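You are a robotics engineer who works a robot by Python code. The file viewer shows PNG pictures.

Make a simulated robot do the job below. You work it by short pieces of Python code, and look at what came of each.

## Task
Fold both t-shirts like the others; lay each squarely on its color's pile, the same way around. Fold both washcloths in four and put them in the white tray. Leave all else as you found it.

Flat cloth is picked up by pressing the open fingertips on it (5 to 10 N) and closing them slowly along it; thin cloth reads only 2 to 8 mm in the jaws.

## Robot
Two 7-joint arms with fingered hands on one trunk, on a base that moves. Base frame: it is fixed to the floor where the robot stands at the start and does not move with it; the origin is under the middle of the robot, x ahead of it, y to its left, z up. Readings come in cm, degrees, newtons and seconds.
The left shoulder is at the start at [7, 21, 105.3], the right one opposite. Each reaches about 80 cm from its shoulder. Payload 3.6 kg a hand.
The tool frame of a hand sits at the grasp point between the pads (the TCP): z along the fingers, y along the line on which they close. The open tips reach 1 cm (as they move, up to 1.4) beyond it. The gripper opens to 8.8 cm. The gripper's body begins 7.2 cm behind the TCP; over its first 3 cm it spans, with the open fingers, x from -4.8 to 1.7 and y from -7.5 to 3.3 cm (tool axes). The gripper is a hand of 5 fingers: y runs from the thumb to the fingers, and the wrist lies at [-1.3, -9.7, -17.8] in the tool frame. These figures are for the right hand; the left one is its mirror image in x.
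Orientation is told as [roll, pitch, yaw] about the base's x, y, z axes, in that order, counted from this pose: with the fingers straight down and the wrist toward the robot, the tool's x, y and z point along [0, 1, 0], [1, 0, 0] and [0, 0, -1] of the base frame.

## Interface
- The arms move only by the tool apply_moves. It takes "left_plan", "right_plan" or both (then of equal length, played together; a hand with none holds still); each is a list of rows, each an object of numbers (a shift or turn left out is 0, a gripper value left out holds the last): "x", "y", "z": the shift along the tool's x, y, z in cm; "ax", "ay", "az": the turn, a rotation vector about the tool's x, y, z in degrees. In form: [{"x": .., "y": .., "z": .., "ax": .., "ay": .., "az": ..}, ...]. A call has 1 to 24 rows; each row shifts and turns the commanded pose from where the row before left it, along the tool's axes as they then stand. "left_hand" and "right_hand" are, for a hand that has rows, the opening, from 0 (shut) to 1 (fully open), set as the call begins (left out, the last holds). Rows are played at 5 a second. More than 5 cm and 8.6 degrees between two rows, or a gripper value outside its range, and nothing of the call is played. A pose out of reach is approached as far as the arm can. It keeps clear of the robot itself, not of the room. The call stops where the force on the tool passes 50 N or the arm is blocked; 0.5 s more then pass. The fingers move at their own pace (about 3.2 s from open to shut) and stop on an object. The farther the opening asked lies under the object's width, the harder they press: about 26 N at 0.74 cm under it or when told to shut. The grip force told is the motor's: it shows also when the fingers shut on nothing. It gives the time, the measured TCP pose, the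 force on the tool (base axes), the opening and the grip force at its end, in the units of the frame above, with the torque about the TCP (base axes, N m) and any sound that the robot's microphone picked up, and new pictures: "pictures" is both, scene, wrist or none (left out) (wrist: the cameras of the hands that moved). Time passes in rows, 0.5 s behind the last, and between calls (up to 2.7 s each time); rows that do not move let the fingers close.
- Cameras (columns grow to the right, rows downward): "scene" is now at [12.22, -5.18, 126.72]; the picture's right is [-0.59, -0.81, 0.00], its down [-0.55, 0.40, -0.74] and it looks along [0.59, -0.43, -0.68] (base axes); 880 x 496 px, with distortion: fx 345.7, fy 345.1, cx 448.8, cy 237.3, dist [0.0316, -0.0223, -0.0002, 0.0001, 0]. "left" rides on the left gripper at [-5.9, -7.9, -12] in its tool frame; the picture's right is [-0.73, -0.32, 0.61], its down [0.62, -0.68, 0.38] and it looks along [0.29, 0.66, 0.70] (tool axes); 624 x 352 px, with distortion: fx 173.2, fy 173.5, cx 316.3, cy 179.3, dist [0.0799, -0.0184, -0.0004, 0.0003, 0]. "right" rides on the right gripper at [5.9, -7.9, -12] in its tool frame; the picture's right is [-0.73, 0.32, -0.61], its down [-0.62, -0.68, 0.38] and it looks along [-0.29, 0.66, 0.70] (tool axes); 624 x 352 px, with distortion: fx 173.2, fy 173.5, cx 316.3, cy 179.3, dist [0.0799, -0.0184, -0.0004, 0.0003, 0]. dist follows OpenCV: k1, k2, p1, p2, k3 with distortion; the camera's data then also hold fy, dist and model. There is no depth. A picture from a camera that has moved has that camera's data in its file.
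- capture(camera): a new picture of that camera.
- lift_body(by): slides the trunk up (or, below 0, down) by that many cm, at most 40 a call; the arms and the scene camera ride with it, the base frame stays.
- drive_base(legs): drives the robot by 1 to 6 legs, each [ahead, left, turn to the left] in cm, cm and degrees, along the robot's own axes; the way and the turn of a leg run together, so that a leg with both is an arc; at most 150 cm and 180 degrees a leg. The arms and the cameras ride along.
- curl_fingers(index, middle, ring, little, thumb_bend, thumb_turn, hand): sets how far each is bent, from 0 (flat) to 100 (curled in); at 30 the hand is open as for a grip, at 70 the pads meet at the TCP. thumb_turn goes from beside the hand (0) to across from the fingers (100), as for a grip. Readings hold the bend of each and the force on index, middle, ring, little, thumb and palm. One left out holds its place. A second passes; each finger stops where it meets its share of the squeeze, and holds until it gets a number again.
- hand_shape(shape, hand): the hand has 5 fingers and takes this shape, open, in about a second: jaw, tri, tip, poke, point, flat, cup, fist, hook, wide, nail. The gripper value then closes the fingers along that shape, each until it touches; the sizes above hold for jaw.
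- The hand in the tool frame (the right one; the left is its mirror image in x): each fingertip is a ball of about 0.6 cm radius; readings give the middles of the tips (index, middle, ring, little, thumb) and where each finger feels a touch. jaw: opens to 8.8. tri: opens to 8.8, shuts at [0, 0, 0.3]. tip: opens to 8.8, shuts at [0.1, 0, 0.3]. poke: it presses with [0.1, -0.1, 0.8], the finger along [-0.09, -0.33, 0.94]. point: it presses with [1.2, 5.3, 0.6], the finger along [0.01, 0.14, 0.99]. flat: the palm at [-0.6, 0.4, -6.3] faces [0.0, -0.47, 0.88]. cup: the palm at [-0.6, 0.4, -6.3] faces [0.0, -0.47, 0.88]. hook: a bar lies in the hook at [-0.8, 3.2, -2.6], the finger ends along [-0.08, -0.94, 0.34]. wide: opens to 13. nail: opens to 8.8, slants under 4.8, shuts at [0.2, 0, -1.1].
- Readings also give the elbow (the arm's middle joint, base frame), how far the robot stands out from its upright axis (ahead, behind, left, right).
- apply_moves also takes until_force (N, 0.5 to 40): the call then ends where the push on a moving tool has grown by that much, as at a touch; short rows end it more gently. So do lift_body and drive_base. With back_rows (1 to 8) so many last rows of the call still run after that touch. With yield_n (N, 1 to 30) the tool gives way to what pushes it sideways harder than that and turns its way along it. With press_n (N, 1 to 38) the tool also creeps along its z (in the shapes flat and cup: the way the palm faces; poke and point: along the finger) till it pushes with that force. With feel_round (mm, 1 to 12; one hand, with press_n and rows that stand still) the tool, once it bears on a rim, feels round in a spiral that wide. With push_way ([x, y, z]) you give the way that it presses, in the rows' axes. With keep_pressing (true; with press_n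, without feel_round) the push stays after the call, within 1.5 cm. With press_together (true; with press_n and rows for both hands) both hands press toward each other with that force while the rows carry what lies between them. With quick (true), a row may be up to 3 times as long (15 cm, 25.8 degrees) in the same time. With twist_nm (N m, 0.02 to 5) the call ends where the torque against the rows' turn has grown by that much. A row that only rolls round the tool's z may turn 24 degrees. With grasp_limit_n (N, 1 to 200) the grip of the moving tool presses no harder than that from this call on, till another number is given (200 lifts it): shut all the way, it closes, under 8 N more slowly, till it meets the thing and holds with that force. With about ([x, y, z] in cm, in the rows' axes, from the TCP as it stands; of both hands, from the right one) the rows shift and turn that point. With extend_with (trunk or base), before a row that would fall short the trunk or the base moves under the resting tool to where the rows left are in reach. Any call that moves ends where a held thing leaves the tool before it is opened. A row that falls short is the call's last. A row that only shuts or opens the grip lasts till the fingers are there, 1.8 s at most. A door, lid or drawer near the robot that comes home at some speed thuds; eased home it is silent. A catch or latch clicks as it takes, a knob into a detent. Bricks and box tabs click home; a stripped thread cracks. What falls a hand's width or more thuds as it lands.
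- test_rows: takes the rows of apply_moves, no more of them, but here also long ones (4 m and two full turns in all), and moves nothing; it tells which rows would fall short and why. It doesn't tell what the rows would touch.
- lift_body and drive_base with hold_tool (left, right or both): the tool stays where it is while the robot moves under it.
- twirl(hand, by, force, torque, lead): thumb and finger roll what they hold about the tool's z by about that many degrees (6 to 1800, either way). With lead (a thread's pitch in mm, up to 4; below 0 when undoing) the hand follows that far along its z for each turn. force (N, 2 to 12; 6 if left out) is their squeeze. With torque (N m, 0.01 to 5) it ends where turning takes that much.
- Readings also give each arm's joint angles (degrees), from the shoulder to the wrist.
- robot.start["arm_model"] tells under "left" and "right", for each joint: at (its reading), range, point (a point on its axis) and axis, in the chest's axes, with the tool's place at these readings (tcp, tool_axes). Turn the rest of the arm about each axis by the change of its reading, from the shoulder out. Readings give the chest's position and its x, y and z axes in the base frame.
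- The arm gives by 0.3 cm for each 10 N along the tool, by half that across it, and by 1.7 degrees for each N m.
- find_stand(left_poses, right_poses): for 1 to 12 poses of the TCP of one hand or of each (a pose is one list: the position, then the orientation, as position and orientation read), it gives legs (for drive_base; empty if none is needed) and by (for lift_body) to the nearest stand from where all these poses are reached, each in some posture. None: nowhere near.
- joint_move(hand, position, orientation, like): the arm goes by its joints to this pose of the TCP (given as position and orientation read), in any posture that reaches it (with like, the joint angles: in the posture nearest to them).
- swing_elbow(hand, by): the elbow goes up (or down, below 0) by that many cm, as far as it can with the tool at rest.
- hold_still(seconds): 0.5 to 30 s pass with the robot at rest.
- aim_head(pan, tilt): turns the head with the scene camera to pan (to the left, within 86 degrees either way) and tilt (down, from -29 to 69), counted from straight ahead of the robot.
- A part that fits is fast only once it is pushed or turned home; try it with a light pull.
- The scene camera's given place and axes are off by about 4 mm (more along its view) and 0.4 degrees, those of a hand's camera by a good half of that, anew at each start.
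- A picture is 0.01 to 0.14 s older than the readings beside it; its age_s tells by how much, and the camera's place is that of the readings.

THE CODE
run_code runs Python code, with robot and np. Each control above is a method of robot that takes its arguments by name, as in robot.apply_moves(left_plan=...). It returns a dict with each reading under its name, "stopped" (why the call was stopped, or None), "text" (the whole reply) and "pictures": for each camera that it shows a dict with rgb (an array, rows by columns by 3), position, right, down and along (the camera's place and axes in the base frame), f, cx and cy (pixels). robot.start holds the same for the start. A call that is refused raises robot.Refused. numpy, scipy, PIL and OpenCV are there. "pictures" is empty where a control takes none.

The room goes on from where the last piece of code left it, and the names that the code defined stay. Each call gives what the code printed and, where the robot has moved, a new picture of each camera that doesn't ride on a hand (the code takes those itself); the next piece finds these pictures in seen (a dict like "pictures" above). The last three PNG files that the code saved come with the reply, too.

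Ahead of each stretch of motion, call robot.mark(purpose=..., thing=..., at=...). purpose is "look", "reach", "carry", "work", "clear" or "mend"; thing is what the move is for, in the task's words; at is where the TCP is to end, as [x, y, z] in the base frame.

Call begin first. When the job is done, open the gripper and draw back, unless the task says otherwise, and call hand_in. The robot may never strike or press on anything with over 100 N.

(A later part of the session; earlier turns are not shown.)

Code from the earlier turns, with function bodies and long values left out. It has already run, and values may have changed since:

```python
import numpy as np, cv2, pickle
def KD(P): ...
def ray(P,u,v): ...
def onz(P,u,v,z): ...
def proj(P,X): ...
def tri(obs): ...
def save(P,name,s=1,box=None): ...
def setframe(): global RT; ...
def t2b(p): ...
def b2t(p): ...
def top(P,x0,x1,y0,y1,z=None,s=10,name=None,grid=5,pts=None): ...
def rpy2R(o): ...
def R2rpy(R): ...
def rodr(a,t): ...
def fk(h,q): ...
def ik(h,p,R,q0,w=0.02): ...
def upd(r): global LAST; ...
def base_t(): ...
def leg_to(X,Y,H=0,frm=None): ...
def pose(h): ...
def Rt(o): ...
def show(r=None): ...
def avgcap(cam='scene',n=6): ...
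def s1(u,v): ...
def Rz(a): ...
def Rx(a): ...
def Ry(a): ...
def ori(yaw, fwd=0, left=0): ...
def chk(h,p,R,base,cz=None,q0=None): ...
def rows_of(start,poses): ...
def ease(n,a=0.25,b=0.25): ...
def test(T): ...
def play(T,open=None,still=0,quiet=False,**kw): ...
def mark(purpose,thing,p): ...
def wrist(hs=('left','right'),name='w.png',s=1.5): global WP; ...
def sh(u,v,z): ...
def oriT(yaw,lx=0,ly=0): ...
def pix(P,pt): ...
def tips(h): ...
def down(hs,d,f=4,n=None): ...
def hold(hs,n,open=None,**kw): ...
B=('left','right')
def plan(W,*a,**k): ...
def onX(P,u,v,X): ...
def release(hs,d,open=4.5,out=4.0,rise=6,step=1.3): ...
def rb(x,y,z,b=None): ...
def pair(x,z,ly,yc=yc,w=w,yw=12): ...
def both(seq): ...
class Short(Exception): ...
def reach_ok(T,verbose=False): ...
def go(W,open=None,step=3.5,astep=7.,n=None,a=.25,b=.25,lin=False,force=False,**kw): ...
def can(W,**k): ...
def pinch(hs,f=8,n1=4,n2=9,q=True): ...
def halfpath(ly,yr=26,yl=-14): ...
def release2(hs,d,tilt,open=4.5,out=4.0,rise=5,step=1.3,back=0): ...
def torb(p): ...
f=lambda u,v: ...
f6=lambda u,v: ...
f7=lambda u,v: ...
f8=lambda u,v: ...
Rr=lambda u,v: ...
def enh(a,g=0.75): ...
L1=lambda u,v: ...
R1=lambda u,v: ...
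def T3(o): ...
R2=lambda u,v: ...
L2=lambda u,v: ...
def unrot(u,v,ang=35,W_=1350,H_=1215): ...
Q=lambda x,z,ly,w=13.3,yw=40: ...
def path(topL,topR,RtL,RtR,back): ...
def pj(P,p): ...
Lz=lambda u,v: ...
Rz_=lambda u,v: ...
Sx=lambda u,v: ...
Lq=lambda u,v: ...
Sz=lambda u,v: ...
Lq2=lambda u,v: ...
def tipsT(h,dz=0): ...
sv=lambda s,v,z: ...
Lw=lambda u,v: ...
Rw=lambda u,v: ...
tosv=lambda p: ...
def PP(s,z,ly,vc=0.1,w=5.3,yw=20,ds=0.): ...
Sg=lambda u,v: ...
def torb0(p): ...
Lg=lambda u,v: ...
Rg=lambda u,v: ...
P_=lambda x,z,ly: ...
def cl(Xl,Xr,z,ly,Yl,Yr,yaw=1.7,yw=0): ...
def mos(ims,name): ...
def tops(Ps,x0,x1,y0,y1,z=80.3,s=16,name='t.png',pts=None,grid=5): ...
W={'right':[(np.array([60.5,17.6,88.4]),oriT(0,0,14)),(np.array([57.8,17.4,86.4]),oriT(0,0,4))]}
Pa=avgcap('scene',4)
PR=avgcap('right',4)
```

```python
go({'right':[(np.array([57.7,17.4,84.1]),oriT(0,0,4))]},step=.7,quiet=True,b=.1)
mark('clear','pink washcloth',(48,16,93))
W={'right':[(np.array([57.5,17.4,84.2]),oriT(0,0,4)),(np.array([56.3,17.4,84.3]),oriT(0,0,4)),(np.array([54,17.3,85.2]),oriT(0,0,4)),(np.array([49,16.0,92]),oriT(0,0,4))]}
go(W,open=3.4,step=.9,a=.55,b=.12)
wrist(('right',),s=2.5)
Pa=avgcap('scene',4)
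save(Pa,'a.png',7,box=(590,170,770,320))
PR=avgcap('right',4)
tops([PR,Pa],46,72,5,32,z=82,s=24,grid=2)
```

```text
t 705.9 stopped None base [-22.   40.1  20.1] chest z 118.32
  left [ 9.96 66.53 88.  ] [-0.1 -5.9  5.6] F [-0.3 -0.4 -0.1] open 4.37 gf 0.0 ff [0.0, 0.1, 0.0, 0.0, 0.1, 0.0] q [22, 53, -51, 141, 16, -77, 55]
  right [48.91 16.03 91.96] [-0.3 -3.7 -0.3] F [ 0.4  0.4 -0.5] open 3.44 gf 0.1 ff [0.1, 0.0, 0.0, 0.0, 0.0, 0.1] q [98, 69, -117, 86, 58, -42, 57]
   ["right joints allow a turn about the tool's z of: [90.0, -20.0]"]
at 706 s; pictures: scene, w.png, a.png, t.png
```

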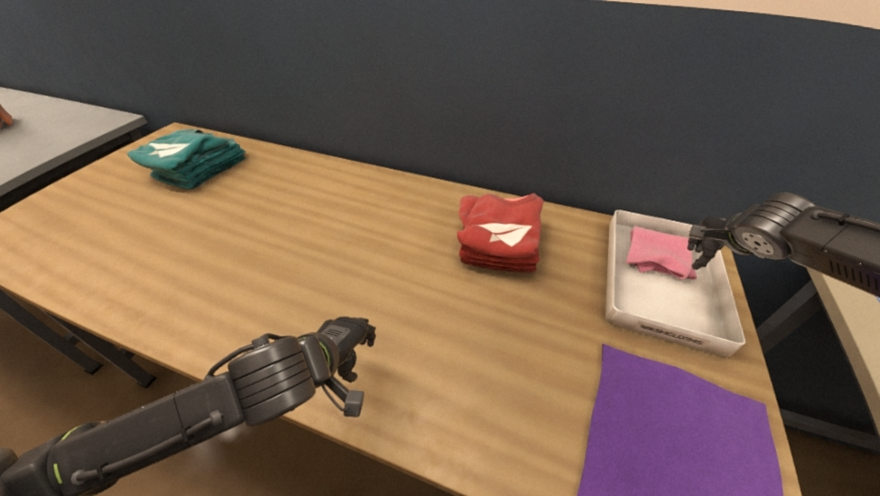

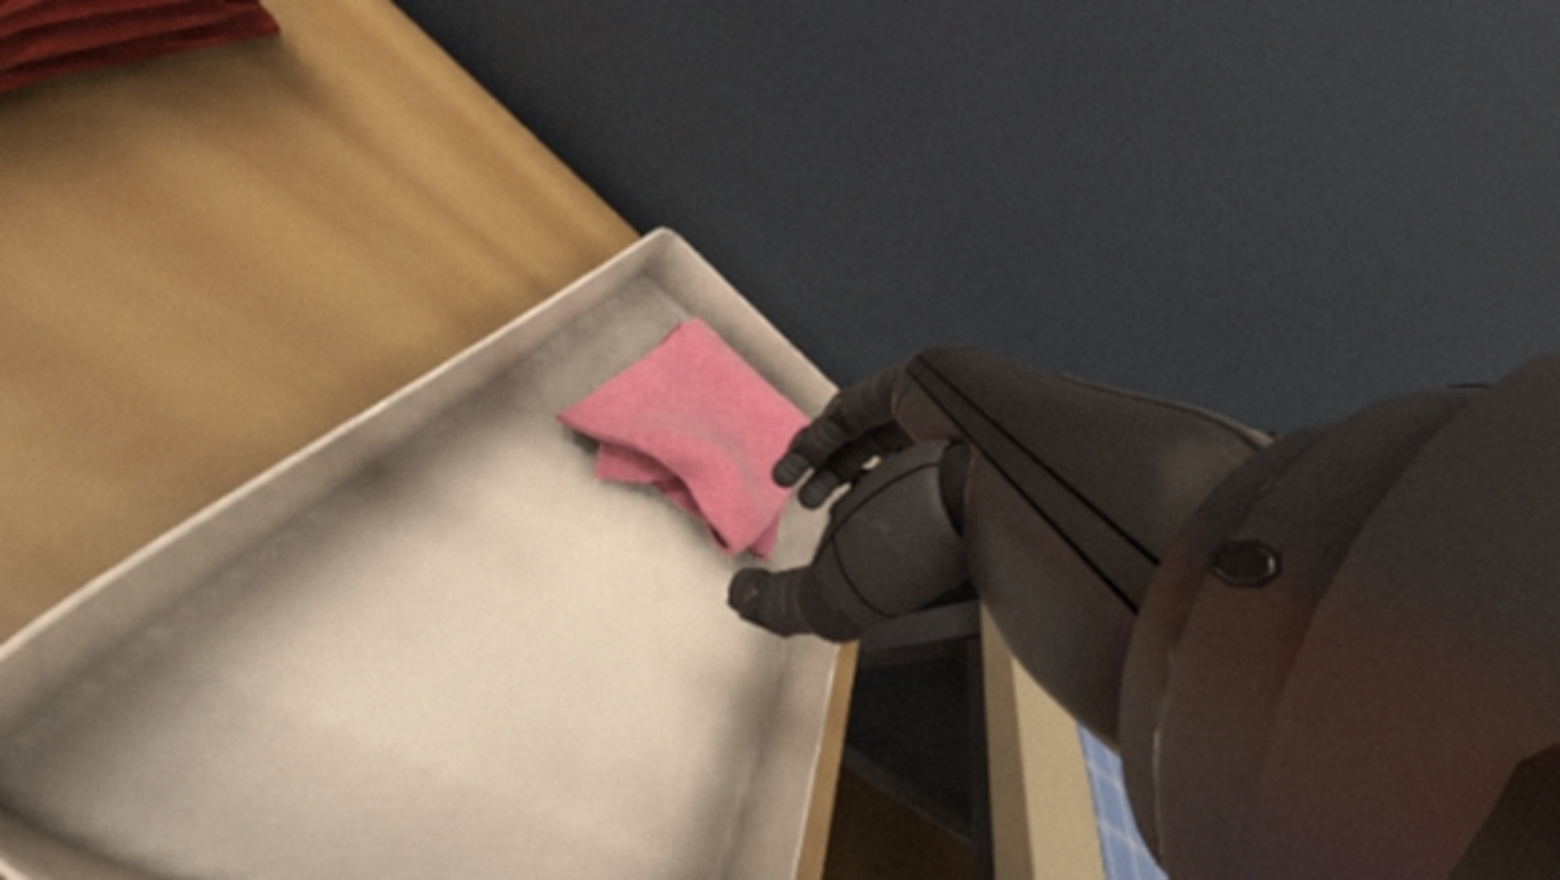

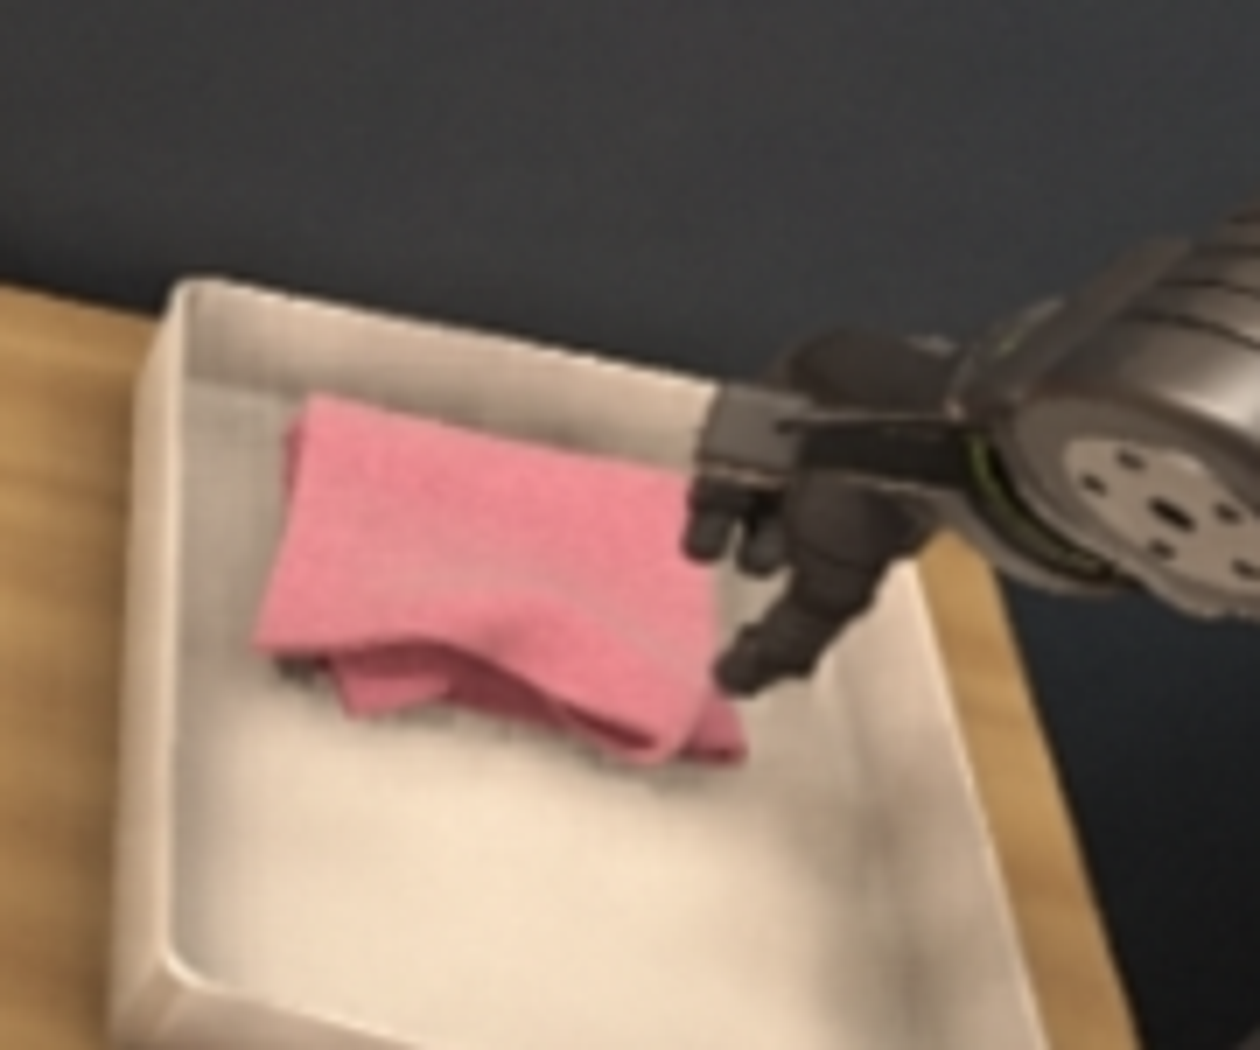

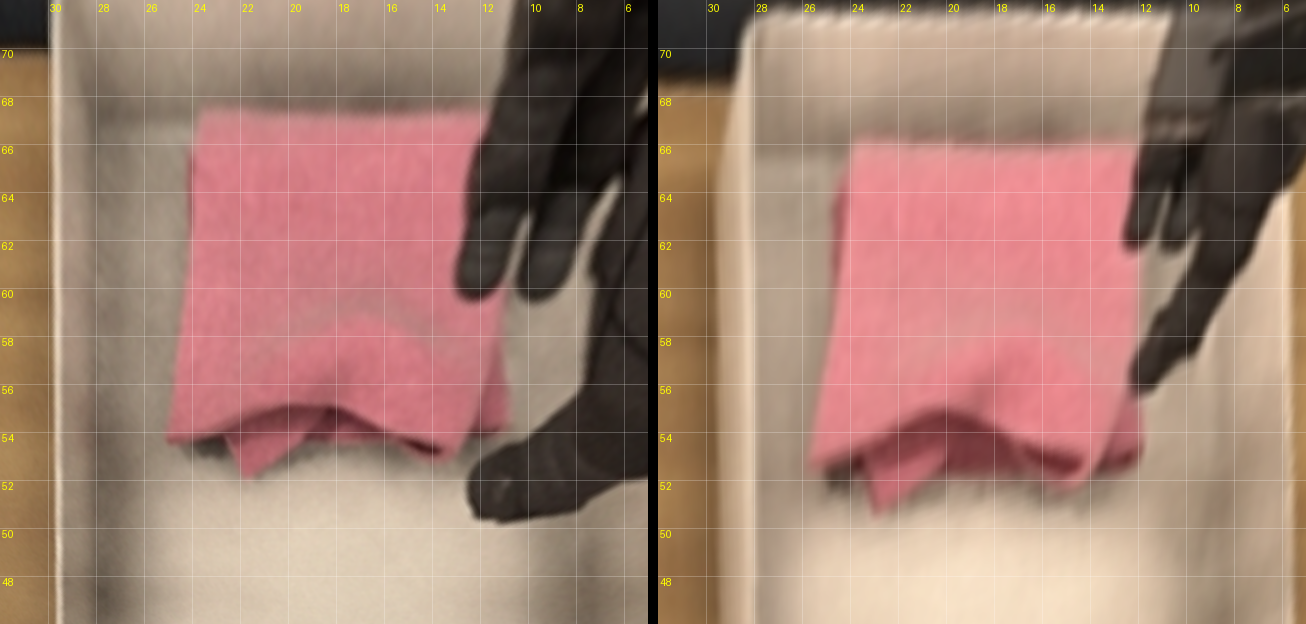

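```python
mark('reach','purple washcloth',(28,6.3,82))
H=base_t()[2]
W=both([pair(57,93,8,yc=0,w=11.5,yw=8)])
print(W['left'][0][0].round(1),W['right'][0][0].round(1))
Wm={'left':[(rb(48,13,91),oriT(H-11,0,7)),W['left'][0]],'right':[(np.array([41,30,95.]),oriT(H-2,0,6)),W['right'][0]]}
go(Wm,open=4.8,step=3.5,quiet=True)
upd(robot.drive_base(legs=[leg_to(-35,22,-5)]))
H=base_t()[2]
show()
Q1=avgcap('scene',4)
PL=avgcap('left',3);PR=avgcap('right',3)
tops([PL,PR,Q1],-2,40,-2,36,s=15)
```

```text
[27.6 70.5 93. ] [35.5 48.9 93. ]
t 712.4 stopped None base [-35.1  21.9  -4.8] chest z 118.13
  left [23.2  28.94 92.98] [ -0.1  -7.8 -12.9] F [-0.7  0.   0.4] open 4.7 gf 0.0 ff [0.0, 0.1, 0.1, 0.1, 0.1, 0.0] q [52, 37, -58, 108, 29, -75, 51]
  right [21.33  5.91 93.05] [-0.  -8.2  3.5] F [ 0.6  0.3 -0.2] open 4.66 gf 0.0 ff [0.1, 0.0, 0.0, 0.0, 0.1, 0.0] q [95, 40, -113, 109, 39, -55, 84]
at 712 s; pictures: scene, t.png
```

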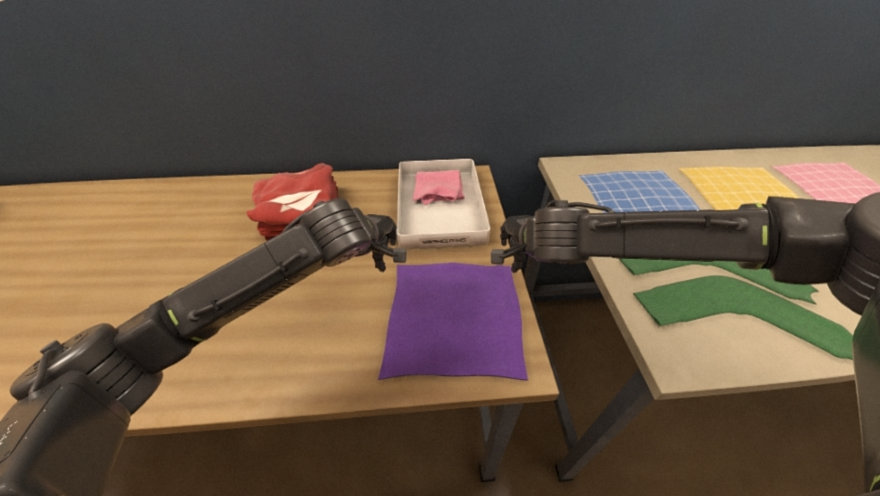

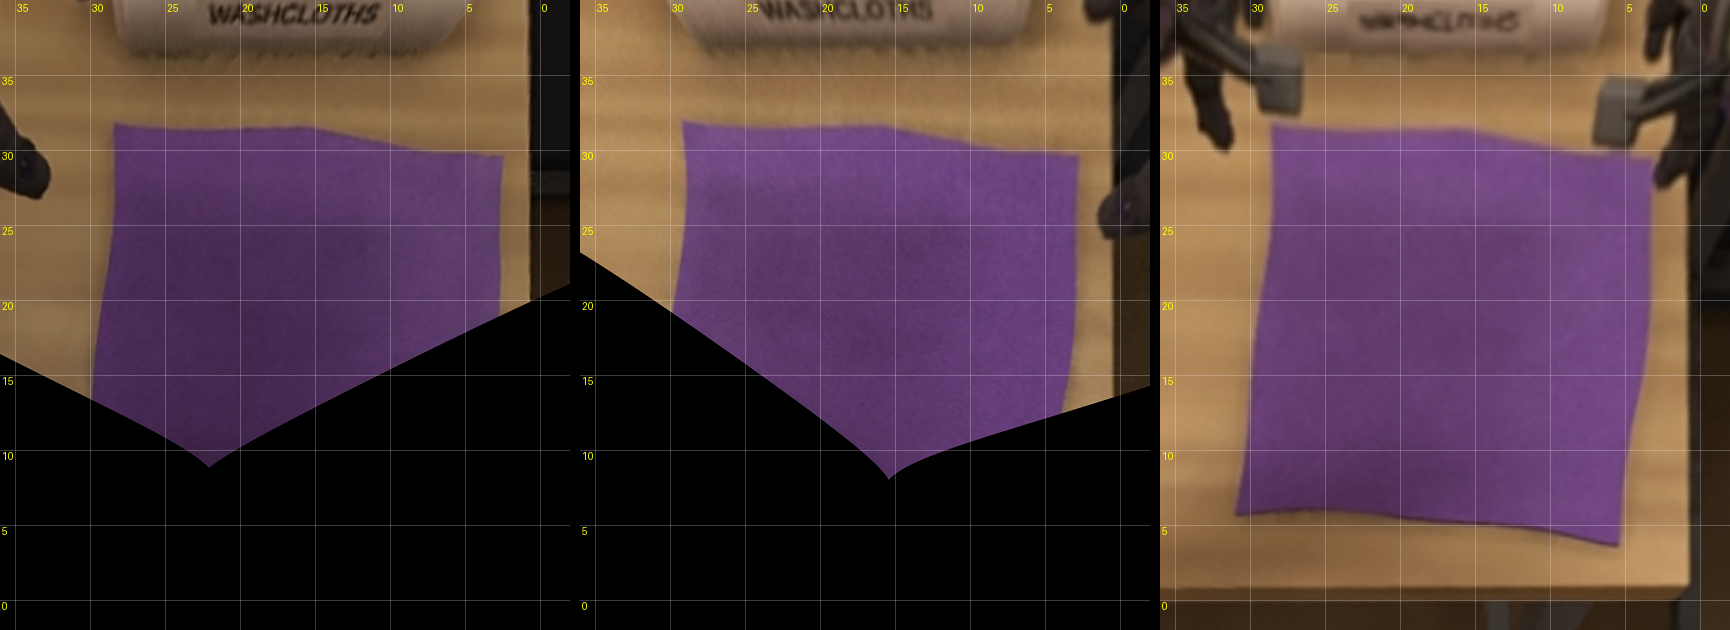

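```python
ya=-5.2
ax=np.array([np.cos(np.radians(ya)),np.sin(np.radians(ya)),0]);lt=np.array([-ax[1],ax[0],0])
L0p=np.array([29.9,25.9,0]);R0p=np.array([28.25,5.7,0])
def pf(s,z,ly,yw=6,w=0):
    return ((L0p-s*ax+w*lt+[0,0,z],oriT(ya-yw,0,ly)),(R0p-s*ax-w*lt+[0,0,z],oriT(ya+yw,0,ly)))
fold=[pf(.9,84,6),pf(4.2,87.6,16),pf(9,88.8,26),pf(13.5,87.2,33),pf(17.3,85.0,35,7),pf(19.6,83.4,28,7),pf(20.2,82.7,20,7)]
rel=[pf(20.3,82.6,16,7),pf(20.3,82.35,7,7),pf(23,82.35,8,9),pf(25.8,82.4,9,11),pf(26.4,84,8,13,.6),pf(24,88,6,16,3)]
print(can(both([pf(2,87,4),pf(0,81.7,0)]+fold+rel),step=5))
go(both([pf(1.8,87,3,7,.4),pf(0,83.0,0)]),step=2.5,b=.2)
PL=avgcap('left',3);PR=avgcap('right',3)
pts=[t[:2] for h in B for t in tipsT(h)]
tops([PL,PR],18,40,-2,36,s=22,pts=pts,grid=2)
```

```text
20 rows: every row is in reach
True
t 714.1 stopped None base [-35.1  21.9  -4.8] chest z 118.2
  left [29.86 25.9  83.03] [  0.1   0.1 -11.3] F [-0.1 -0.   0.8] open 4.7 gf 0.1 ff [0.1, 0.0, 0.0, 0.0, 0.0, 0.0] q [54, 21, -62, 73, 30, -63, 42]
  right [28.2   5.68 83.  ] [-0.1 -0.1  0.8] F [-0.   0.1  0. ] open 4.66 gf 0.0 ff [0.0, 0.1, 0.0, 0.0, 0.1, 0.0] q [84, 25, -115, 75, 52, -42, 71]
   ["left joints allow a turn about the tool's z of: [70.0, -80.0]", "right joints allow a turn about the tool's z of: [80.0, -20.0]"]
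at 714 s; pictures: scene, t.png
```

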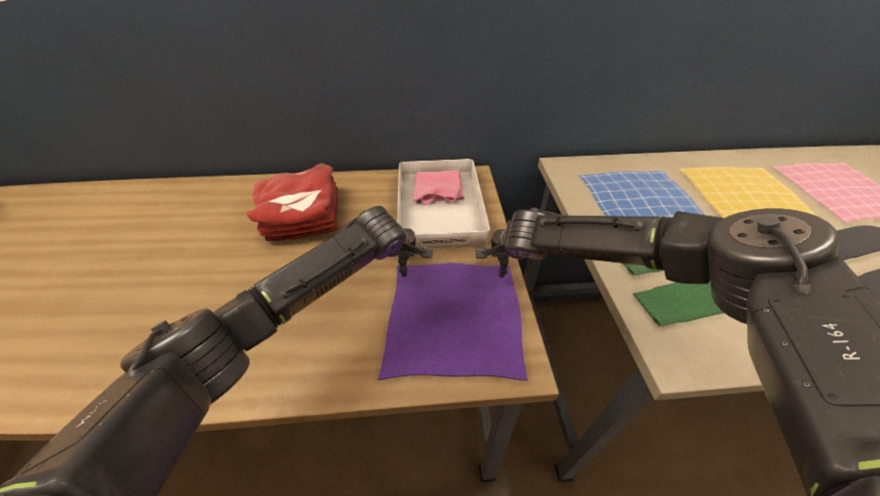

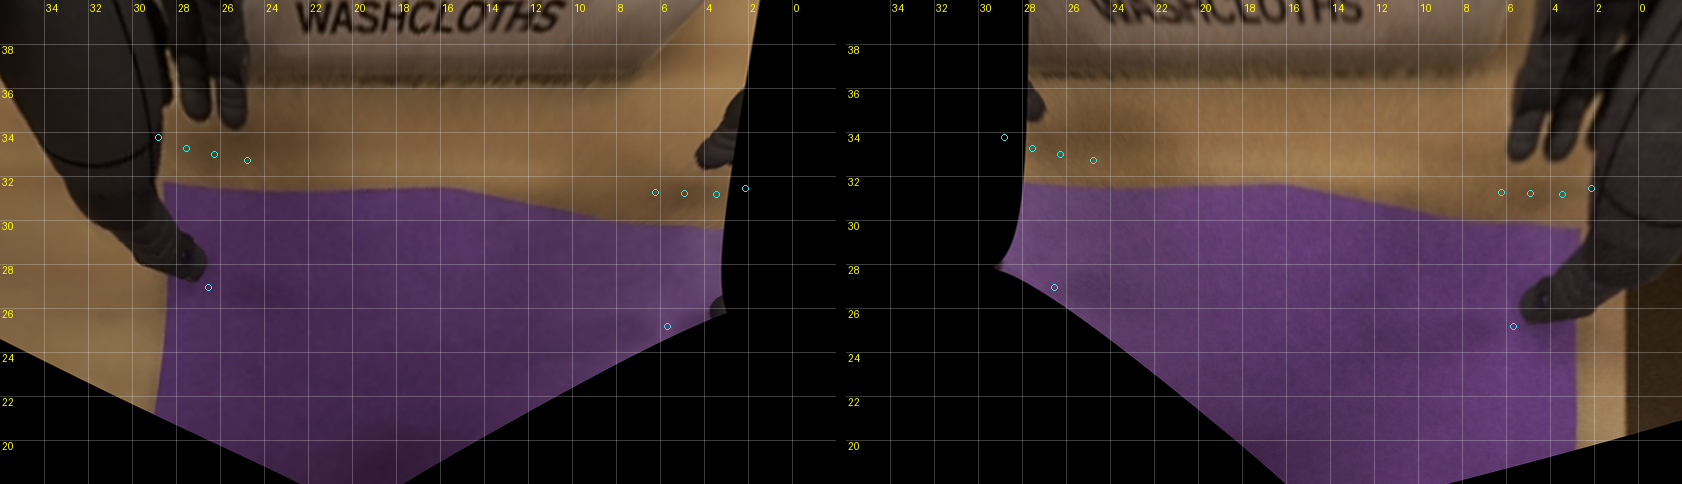

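```python
go(both([pf(0,81.7,0)]),step=.8,quiet=True)
pinch(B,8)
wrist()
Pa=avgcap('scene',3)
tops([Pa],-2,40,-2,36,s=16)
```

```text
t 720.6 stopped None base [-35.1  21.9  -4.8] chest z 118.21
  left [29.77 25.83 81.07] [  0.1   0.2 -11.3] F [-2.3 -0.5  8.7] open 0.0 gf 26.2 ff [0.0, 0.1, 0.0, 0.0, 0.0, 0.0] q [52, 20, -62, 70, 29, -60, 41]
  right [28.19  5.73 81.11] [0.4 0.  0.7] F [-2.1 -0.   7.4] open 0.0 gf 26.1 ff [0.1, 0.1, 0.0, 0.0, 0.1, 0.0] q [82, 24, -114, 72, 51, -40, 71]
   ["left joints allow a turn about the tool's z of: [70.0, -40.0]", "right joints allow a turn about the tool's z of: [80.0, -20.0]"]
   left tips [[-0.47, -0.27, 0.27], [0.88, -0.24, 0.22], [2.26, -0.15, 0.01], [3.65, 0.03, -0.98], [0.04, -1.67, 0.31]]
   right tips [[0.48, -0.37, 0.1], [-0.92, -0.3, 0.28], [-2.33, -0.17, 0.01], [-3.6, -0.02, -1.11], [-0.01, -1.66, 0.27]]
at 721 s; pictures: scene, w.png, t.png
```

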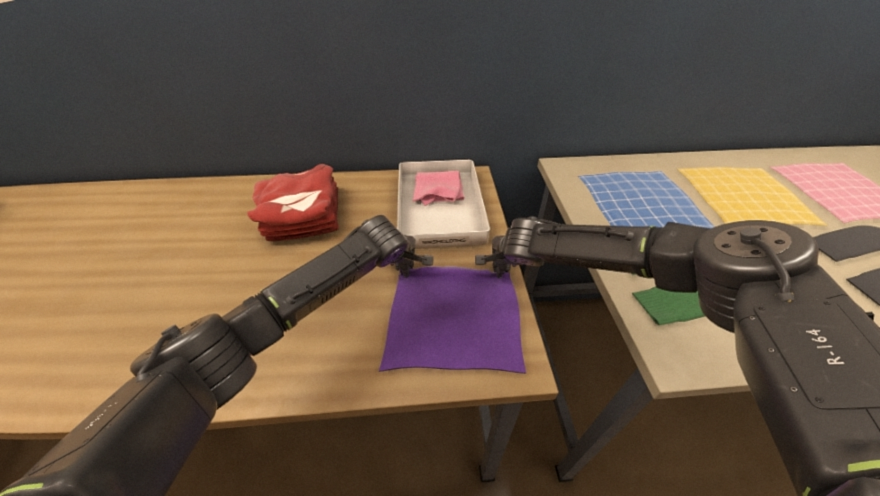

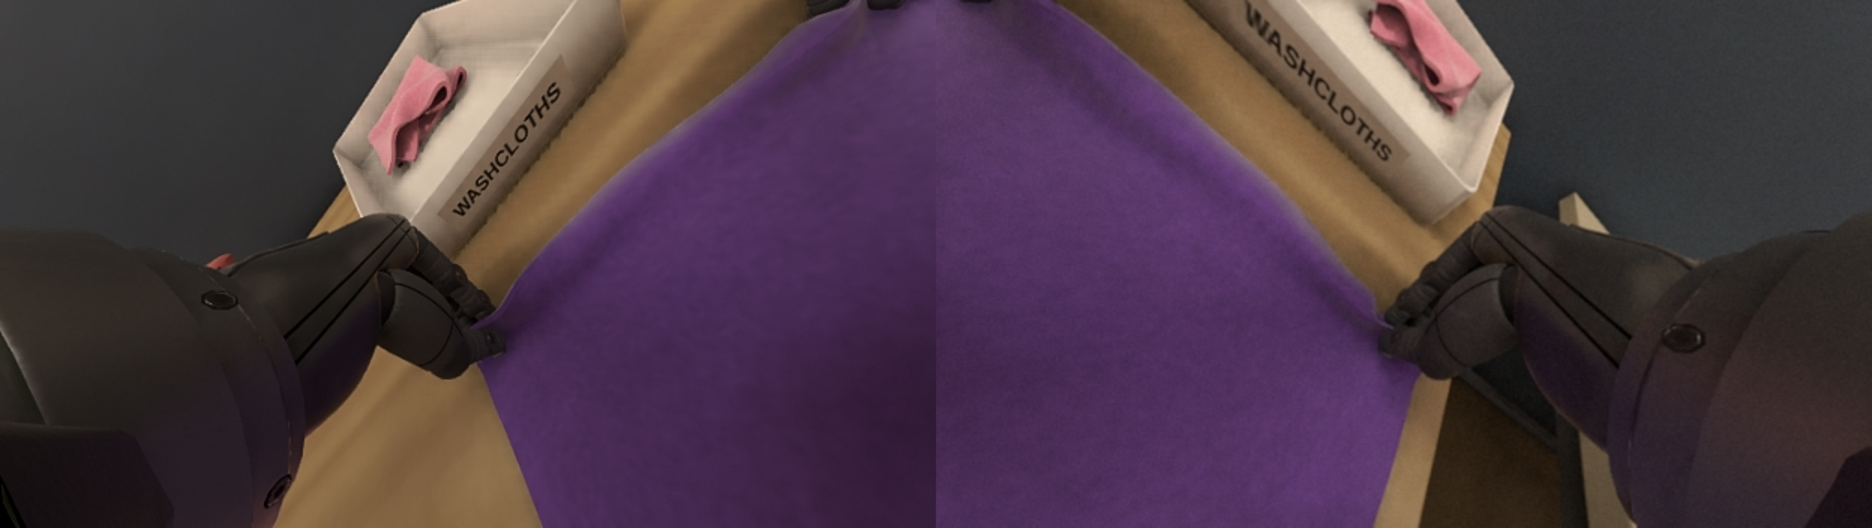

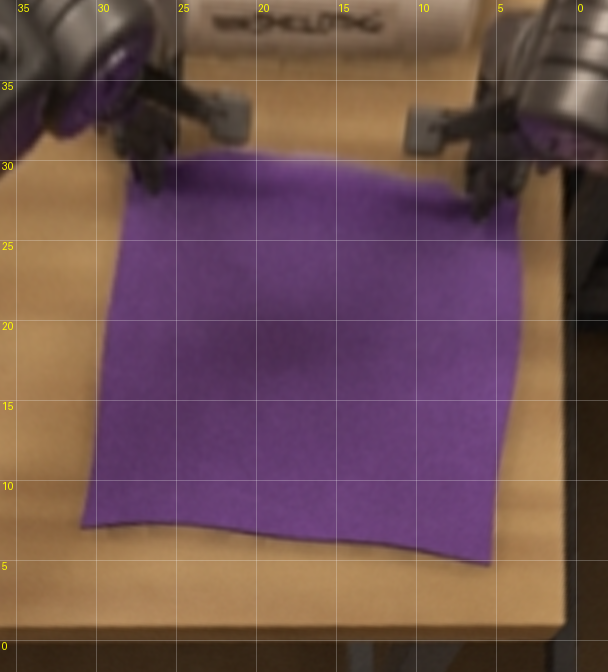

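```python
mark('work','purple washcloth',(9.5,7.4,82.6))
fold=[pf(.9,84,6),pf(4.2,87.8,16),pf(9,89.4,26),pf(13.5,87.8,33),pf(16.8,85.2,34,7),pf(18.8,83.0,26,7)]
go(both(fold),step=1.5)
wrist()
Pa=avgcap('scene',3)
tops([Pa],-2,30,-2,36,s=22,z=80.7,grid=2)
```

```text
t 725.6 stopped None base [-35.1  21.9  -4.8] chest z 118.12
  left [11.29 27.57 82.49] [ -0.3 -26.2 -11.7] F [-1.1  0.   1.2] open 0.0 gf 26.1 ff [0.0, 0.1, 0.0, 0.1, 0.0, 0.1] q [20, 41, -64, 123, -24, -65, 74]
  right [ 9.54  7.33 82.66] [ -0.5 -26.    1.9] F [2.6 0.7 1. ] open 0.0 gf 25.8 ff [0.0, 0.1, 0.0, 0.0, 0.0, 0.0] q [54, 47, -103, 124, -19, -75, 99]
   ["left joints allow a turn about the tool's z of: [100.0, -60.0]", "right joints allow a turn about the tool's z of: [10.0, -90.0]"]
at 726 s; pictures: scene, w.png, t.png
```

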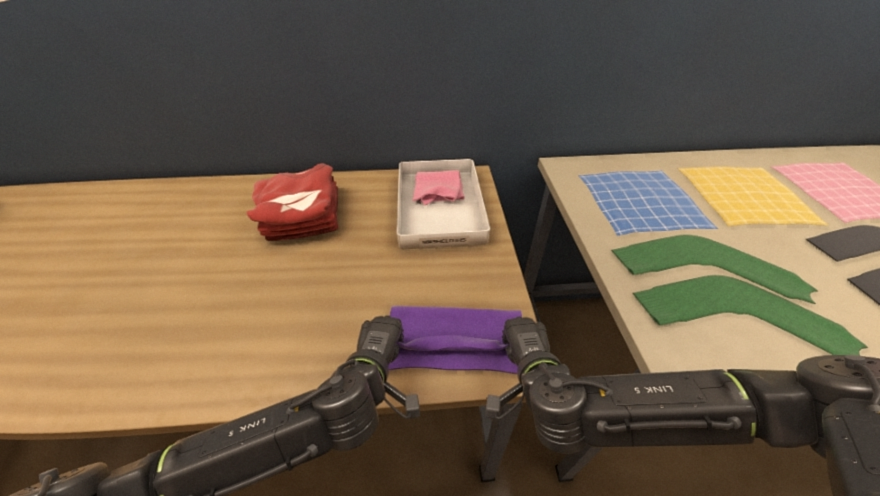

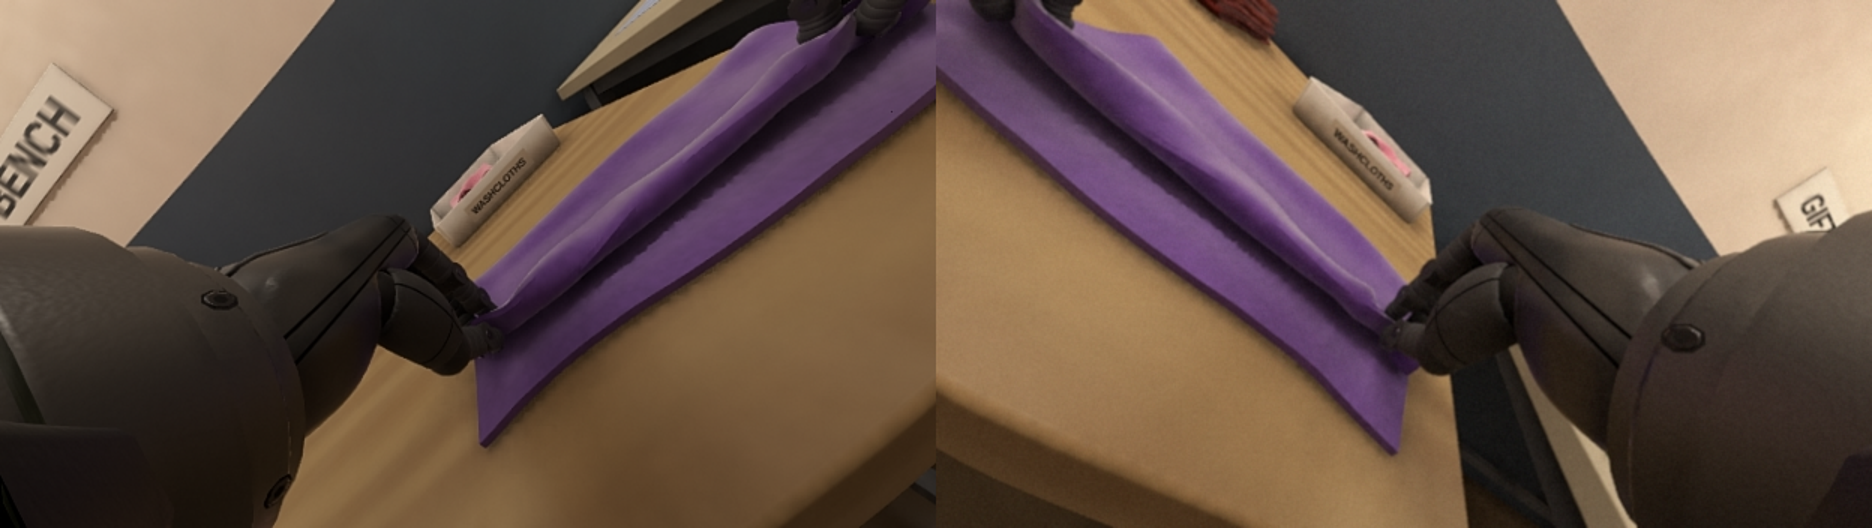

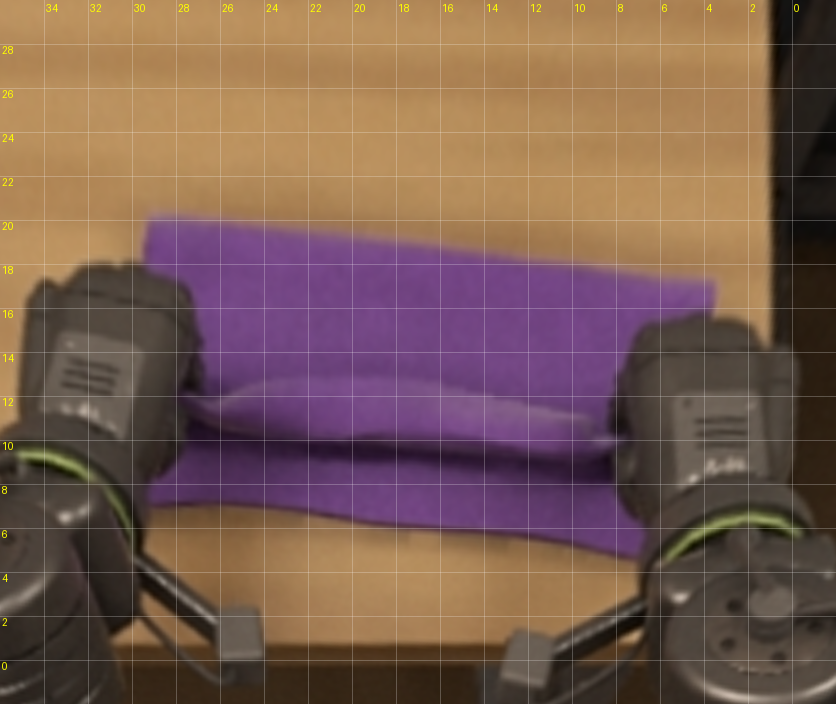

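```python
mark('clear','purple washcloth',(6,4.8,88))
go(both([pf(18.8,82.7,17,7),pf(18.8,82.35,7,7)]),open=4.4,n=7,quiet=True)
go(both([pf(21.6,82.35,8,9),pf(24.5,82.4,9,11),pf(25.1,84,8,13,.6),pf(22.7,88,6,16,3.6)]),step=1.2,a=.3,b=.15)
wrist()
Pa=avgcap('scene',3);PL=avgcap('left',3);PR=avgcap('right',3)
tops([PL,PR,Pa],-2,26,-2,36,s=16,z=80.9,grid=2)
```

```text
t 730.8 stopped None base [-35.1  21.9  -4.8] chest z 118.12
  left [ 7.68 31.54 87.97] [  0.   -5.8 -21.2] F [-0.6 -0.2 -0.1] open 4.45 gf 0.1 ff [0.0, 0.1, 0.0, 0.0, 0.1, 0.1] q [33, 53, -59, 136, 20, -74, 56]
  right [ 5.3   4.2  88.08] [ 0.  -6.  10.6] F [0.3 0.4 0.2] open 4.39 gf 0.1 ff [0.0, 0.1, 0.0, 0.0, 0.0, 0.0] q [69, 60, -99, 138, 19, -66, 79]
   ["left joints allow a turn about the tool's z of: [250.0, -10.0]", "right joints allow a turn about the tool's z of: [20.0, -50.0]"]
at 731 s; pictures: scene, w.png, t.png
```

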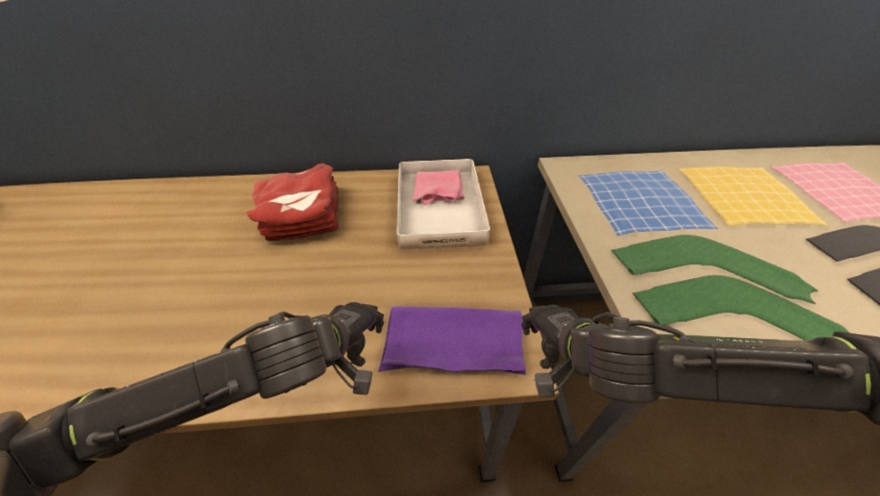

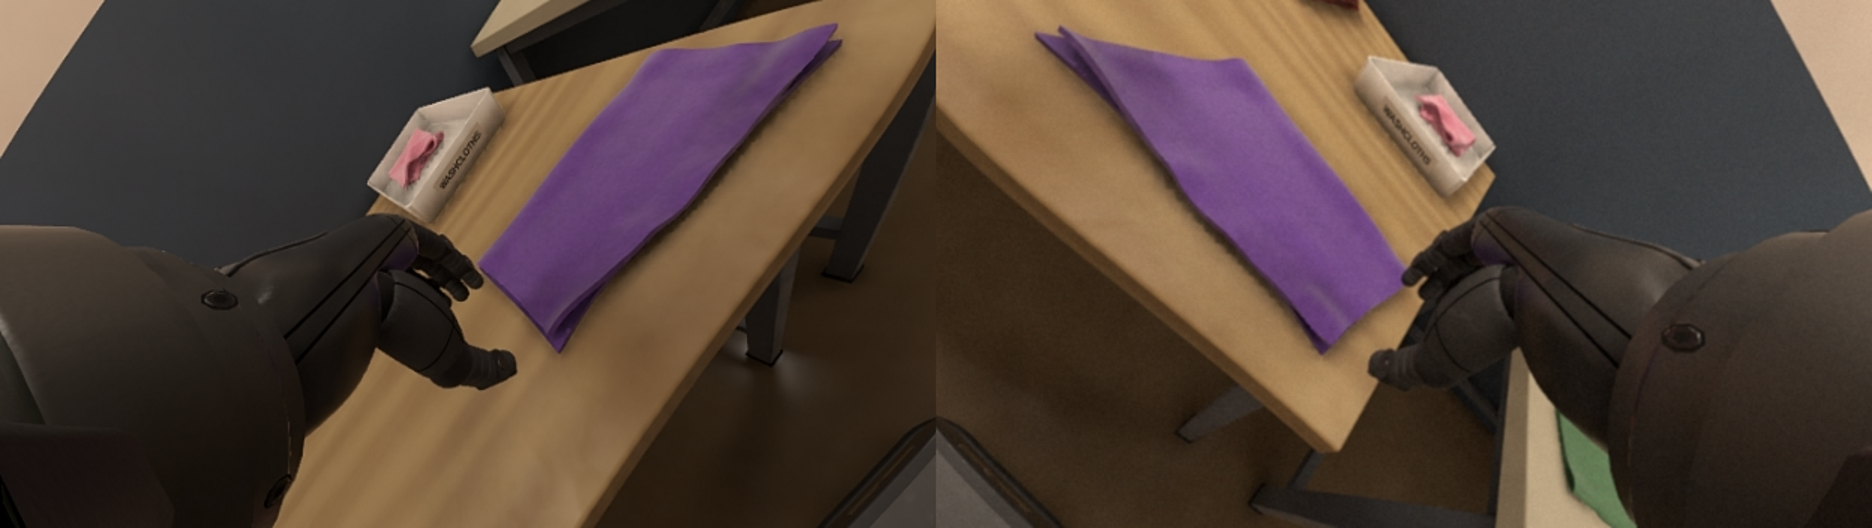

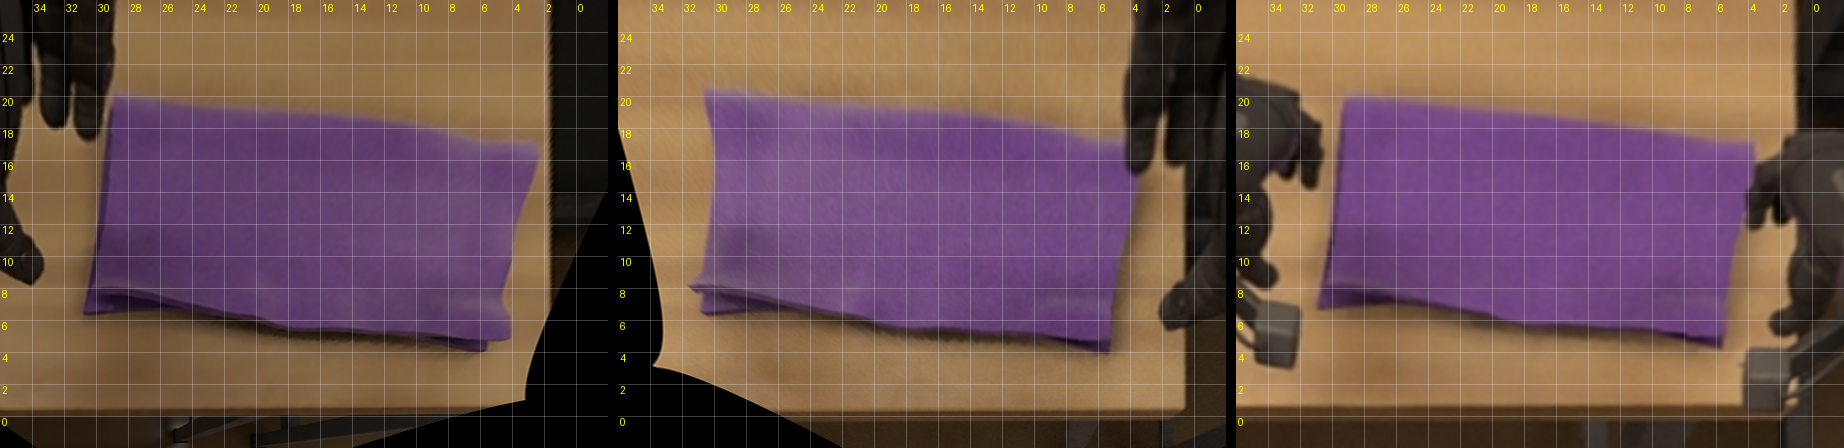

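```python
mark('reach','purple washcloth',(10.8,7.5,81.7))
W={'right':[(np.array([8.8,6,87.5]),oriT(50,0,3)),(np.array([10.7,7.4,84.8]),oriT(80,0,0)),(np.array([10.8,7.5,82.9]),oriT(84,0,0))]}
print(can(W,step=2))
go(W,open=3.2,step=2)
PR=avgcap('right',3);PL=avgcap('left',3);Pa=avgcap('scene',3)
tp=tipsT('right');print(np.round(tp,1).tolist())
tops([PR,PL,Pa],0,22,-2,22,s=24,z=81,grid=2,pts=[t[:2] for t in tp])
```

```text
14 rows: every row is in reach
True
t 734.1 stopped None base [-35.1  21.9  -4.8] chest z 118.11
  left [ 7.68 31.56 87.95] [  0.   -5.8 -21.1] F [-0.2 -0.3  0.4] open 4.45 gf 0.0 ff [0.1, 0.0, 0.1, 0.0, 0.0, 0.0] q [33, 53, -59, 136, 20, -74, 56]
  right [10.81  7.48 82.89] [ 0.3 -0.1 84. ] F [ 0.  -0.3  0. ] open 3.13 gf 0.0 ff [0.0, 0.0, 0.0, 0.0, 0.1, 0.0] q [81, 45, -109, 97, 112, -38, -54]
   ["right joints allow a turn about the tool's z of: [10.0, -130.0]"]
[[10.5, 9.8, 82.5], [11.9, 9.6, 82.6], [13.4, 9.5, 82.9], [14.6, 9.5, 83.8], [10.5, 5.2, 82.7]]
at 734 s; pictures: scene, t.png
```

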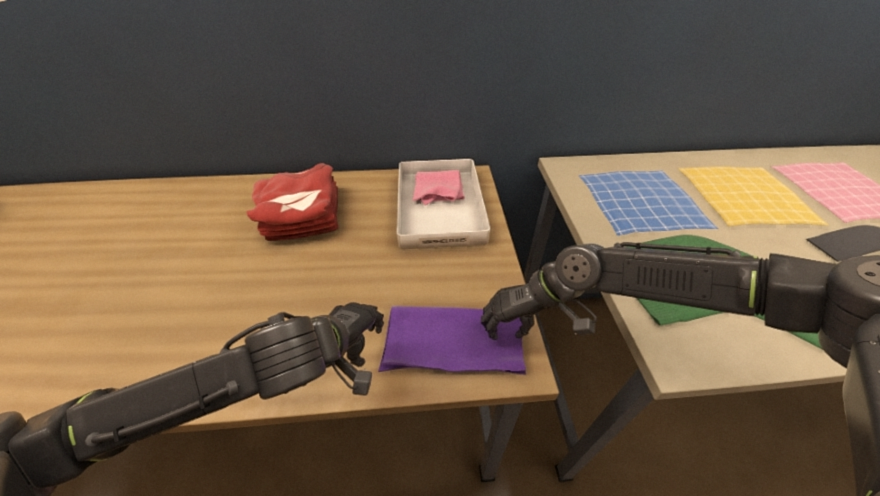

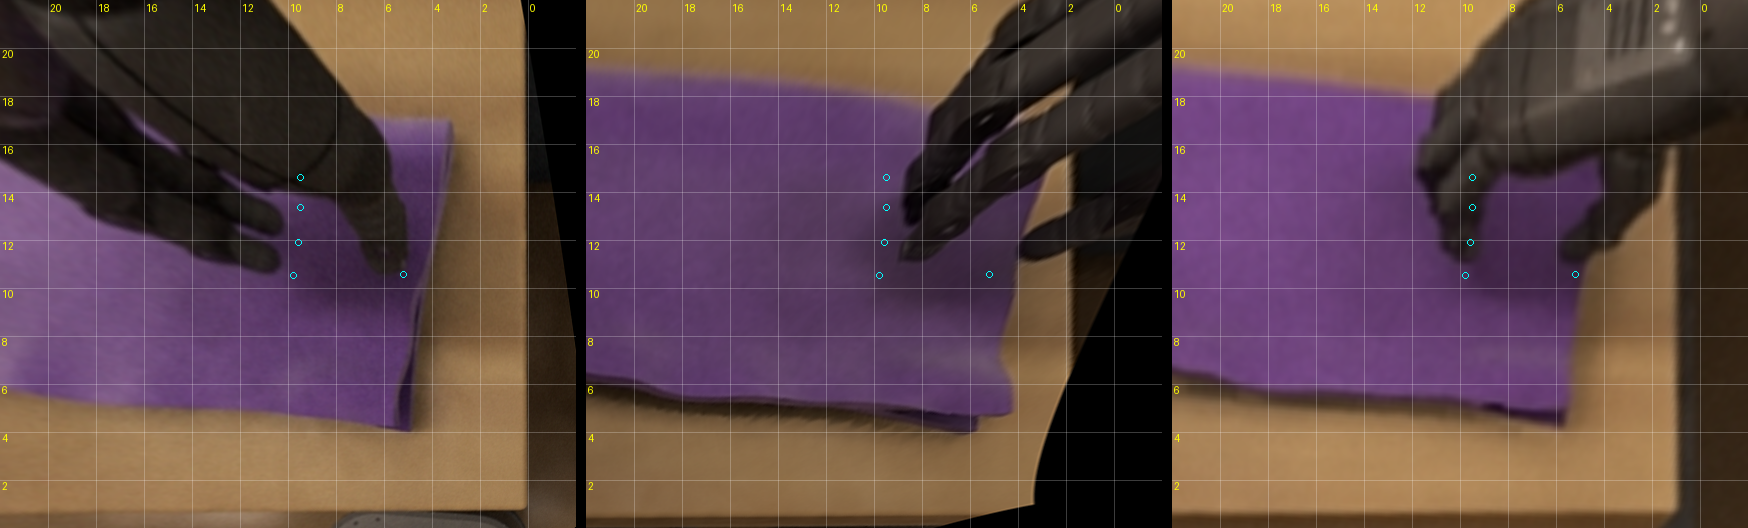

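```python
go({'right':[(np.array([10.85,7.5,81.9]),oriT(84,0,0))]},step=.6,quiet=True)
pinch(['right'],9,n2=7)
wrist()
Pa=avgcap('scene',3)
save(Pa,'a.png',6,box=(360,260,580,400))
```

```text
t 739.1 stopped None base [-35.1  21.9  -4.8] chest z 118.17
  left [ 7.61 31.59 87.98] [  0.   -5.8 -21.1] F [-0.5 -0.1 -0.1] open 4.45 gf 0.0 ff [0.1, 0.0, 0.1, 0.0, 0.0, 0.0] q [32, 53, -59, 136, 20, -74, 56]
  right [10.88  7.6  81.49] [-0.4  0.1 84. ] F [-1.6  0.6 10.4] open 0.0 gf 26.3 ff [0.1, 0.0, 0.0, 0.1, 0.1, 0.0] q [80, 43, -110, 95, 112, -36, -55]
   ["right joints allow a turn about the tool's z of: [10.0, -130.0]"]
   right tips [[0.5, 0.46, 0.39], [-1.14, 0.54, 0.36], [-2.38, -0.07, 0.12], [-3.57, 0.12, -1.03], [-0.36, -1.07, 0.13]]
at 739 s; pictures: scene, w.png, a.png
```

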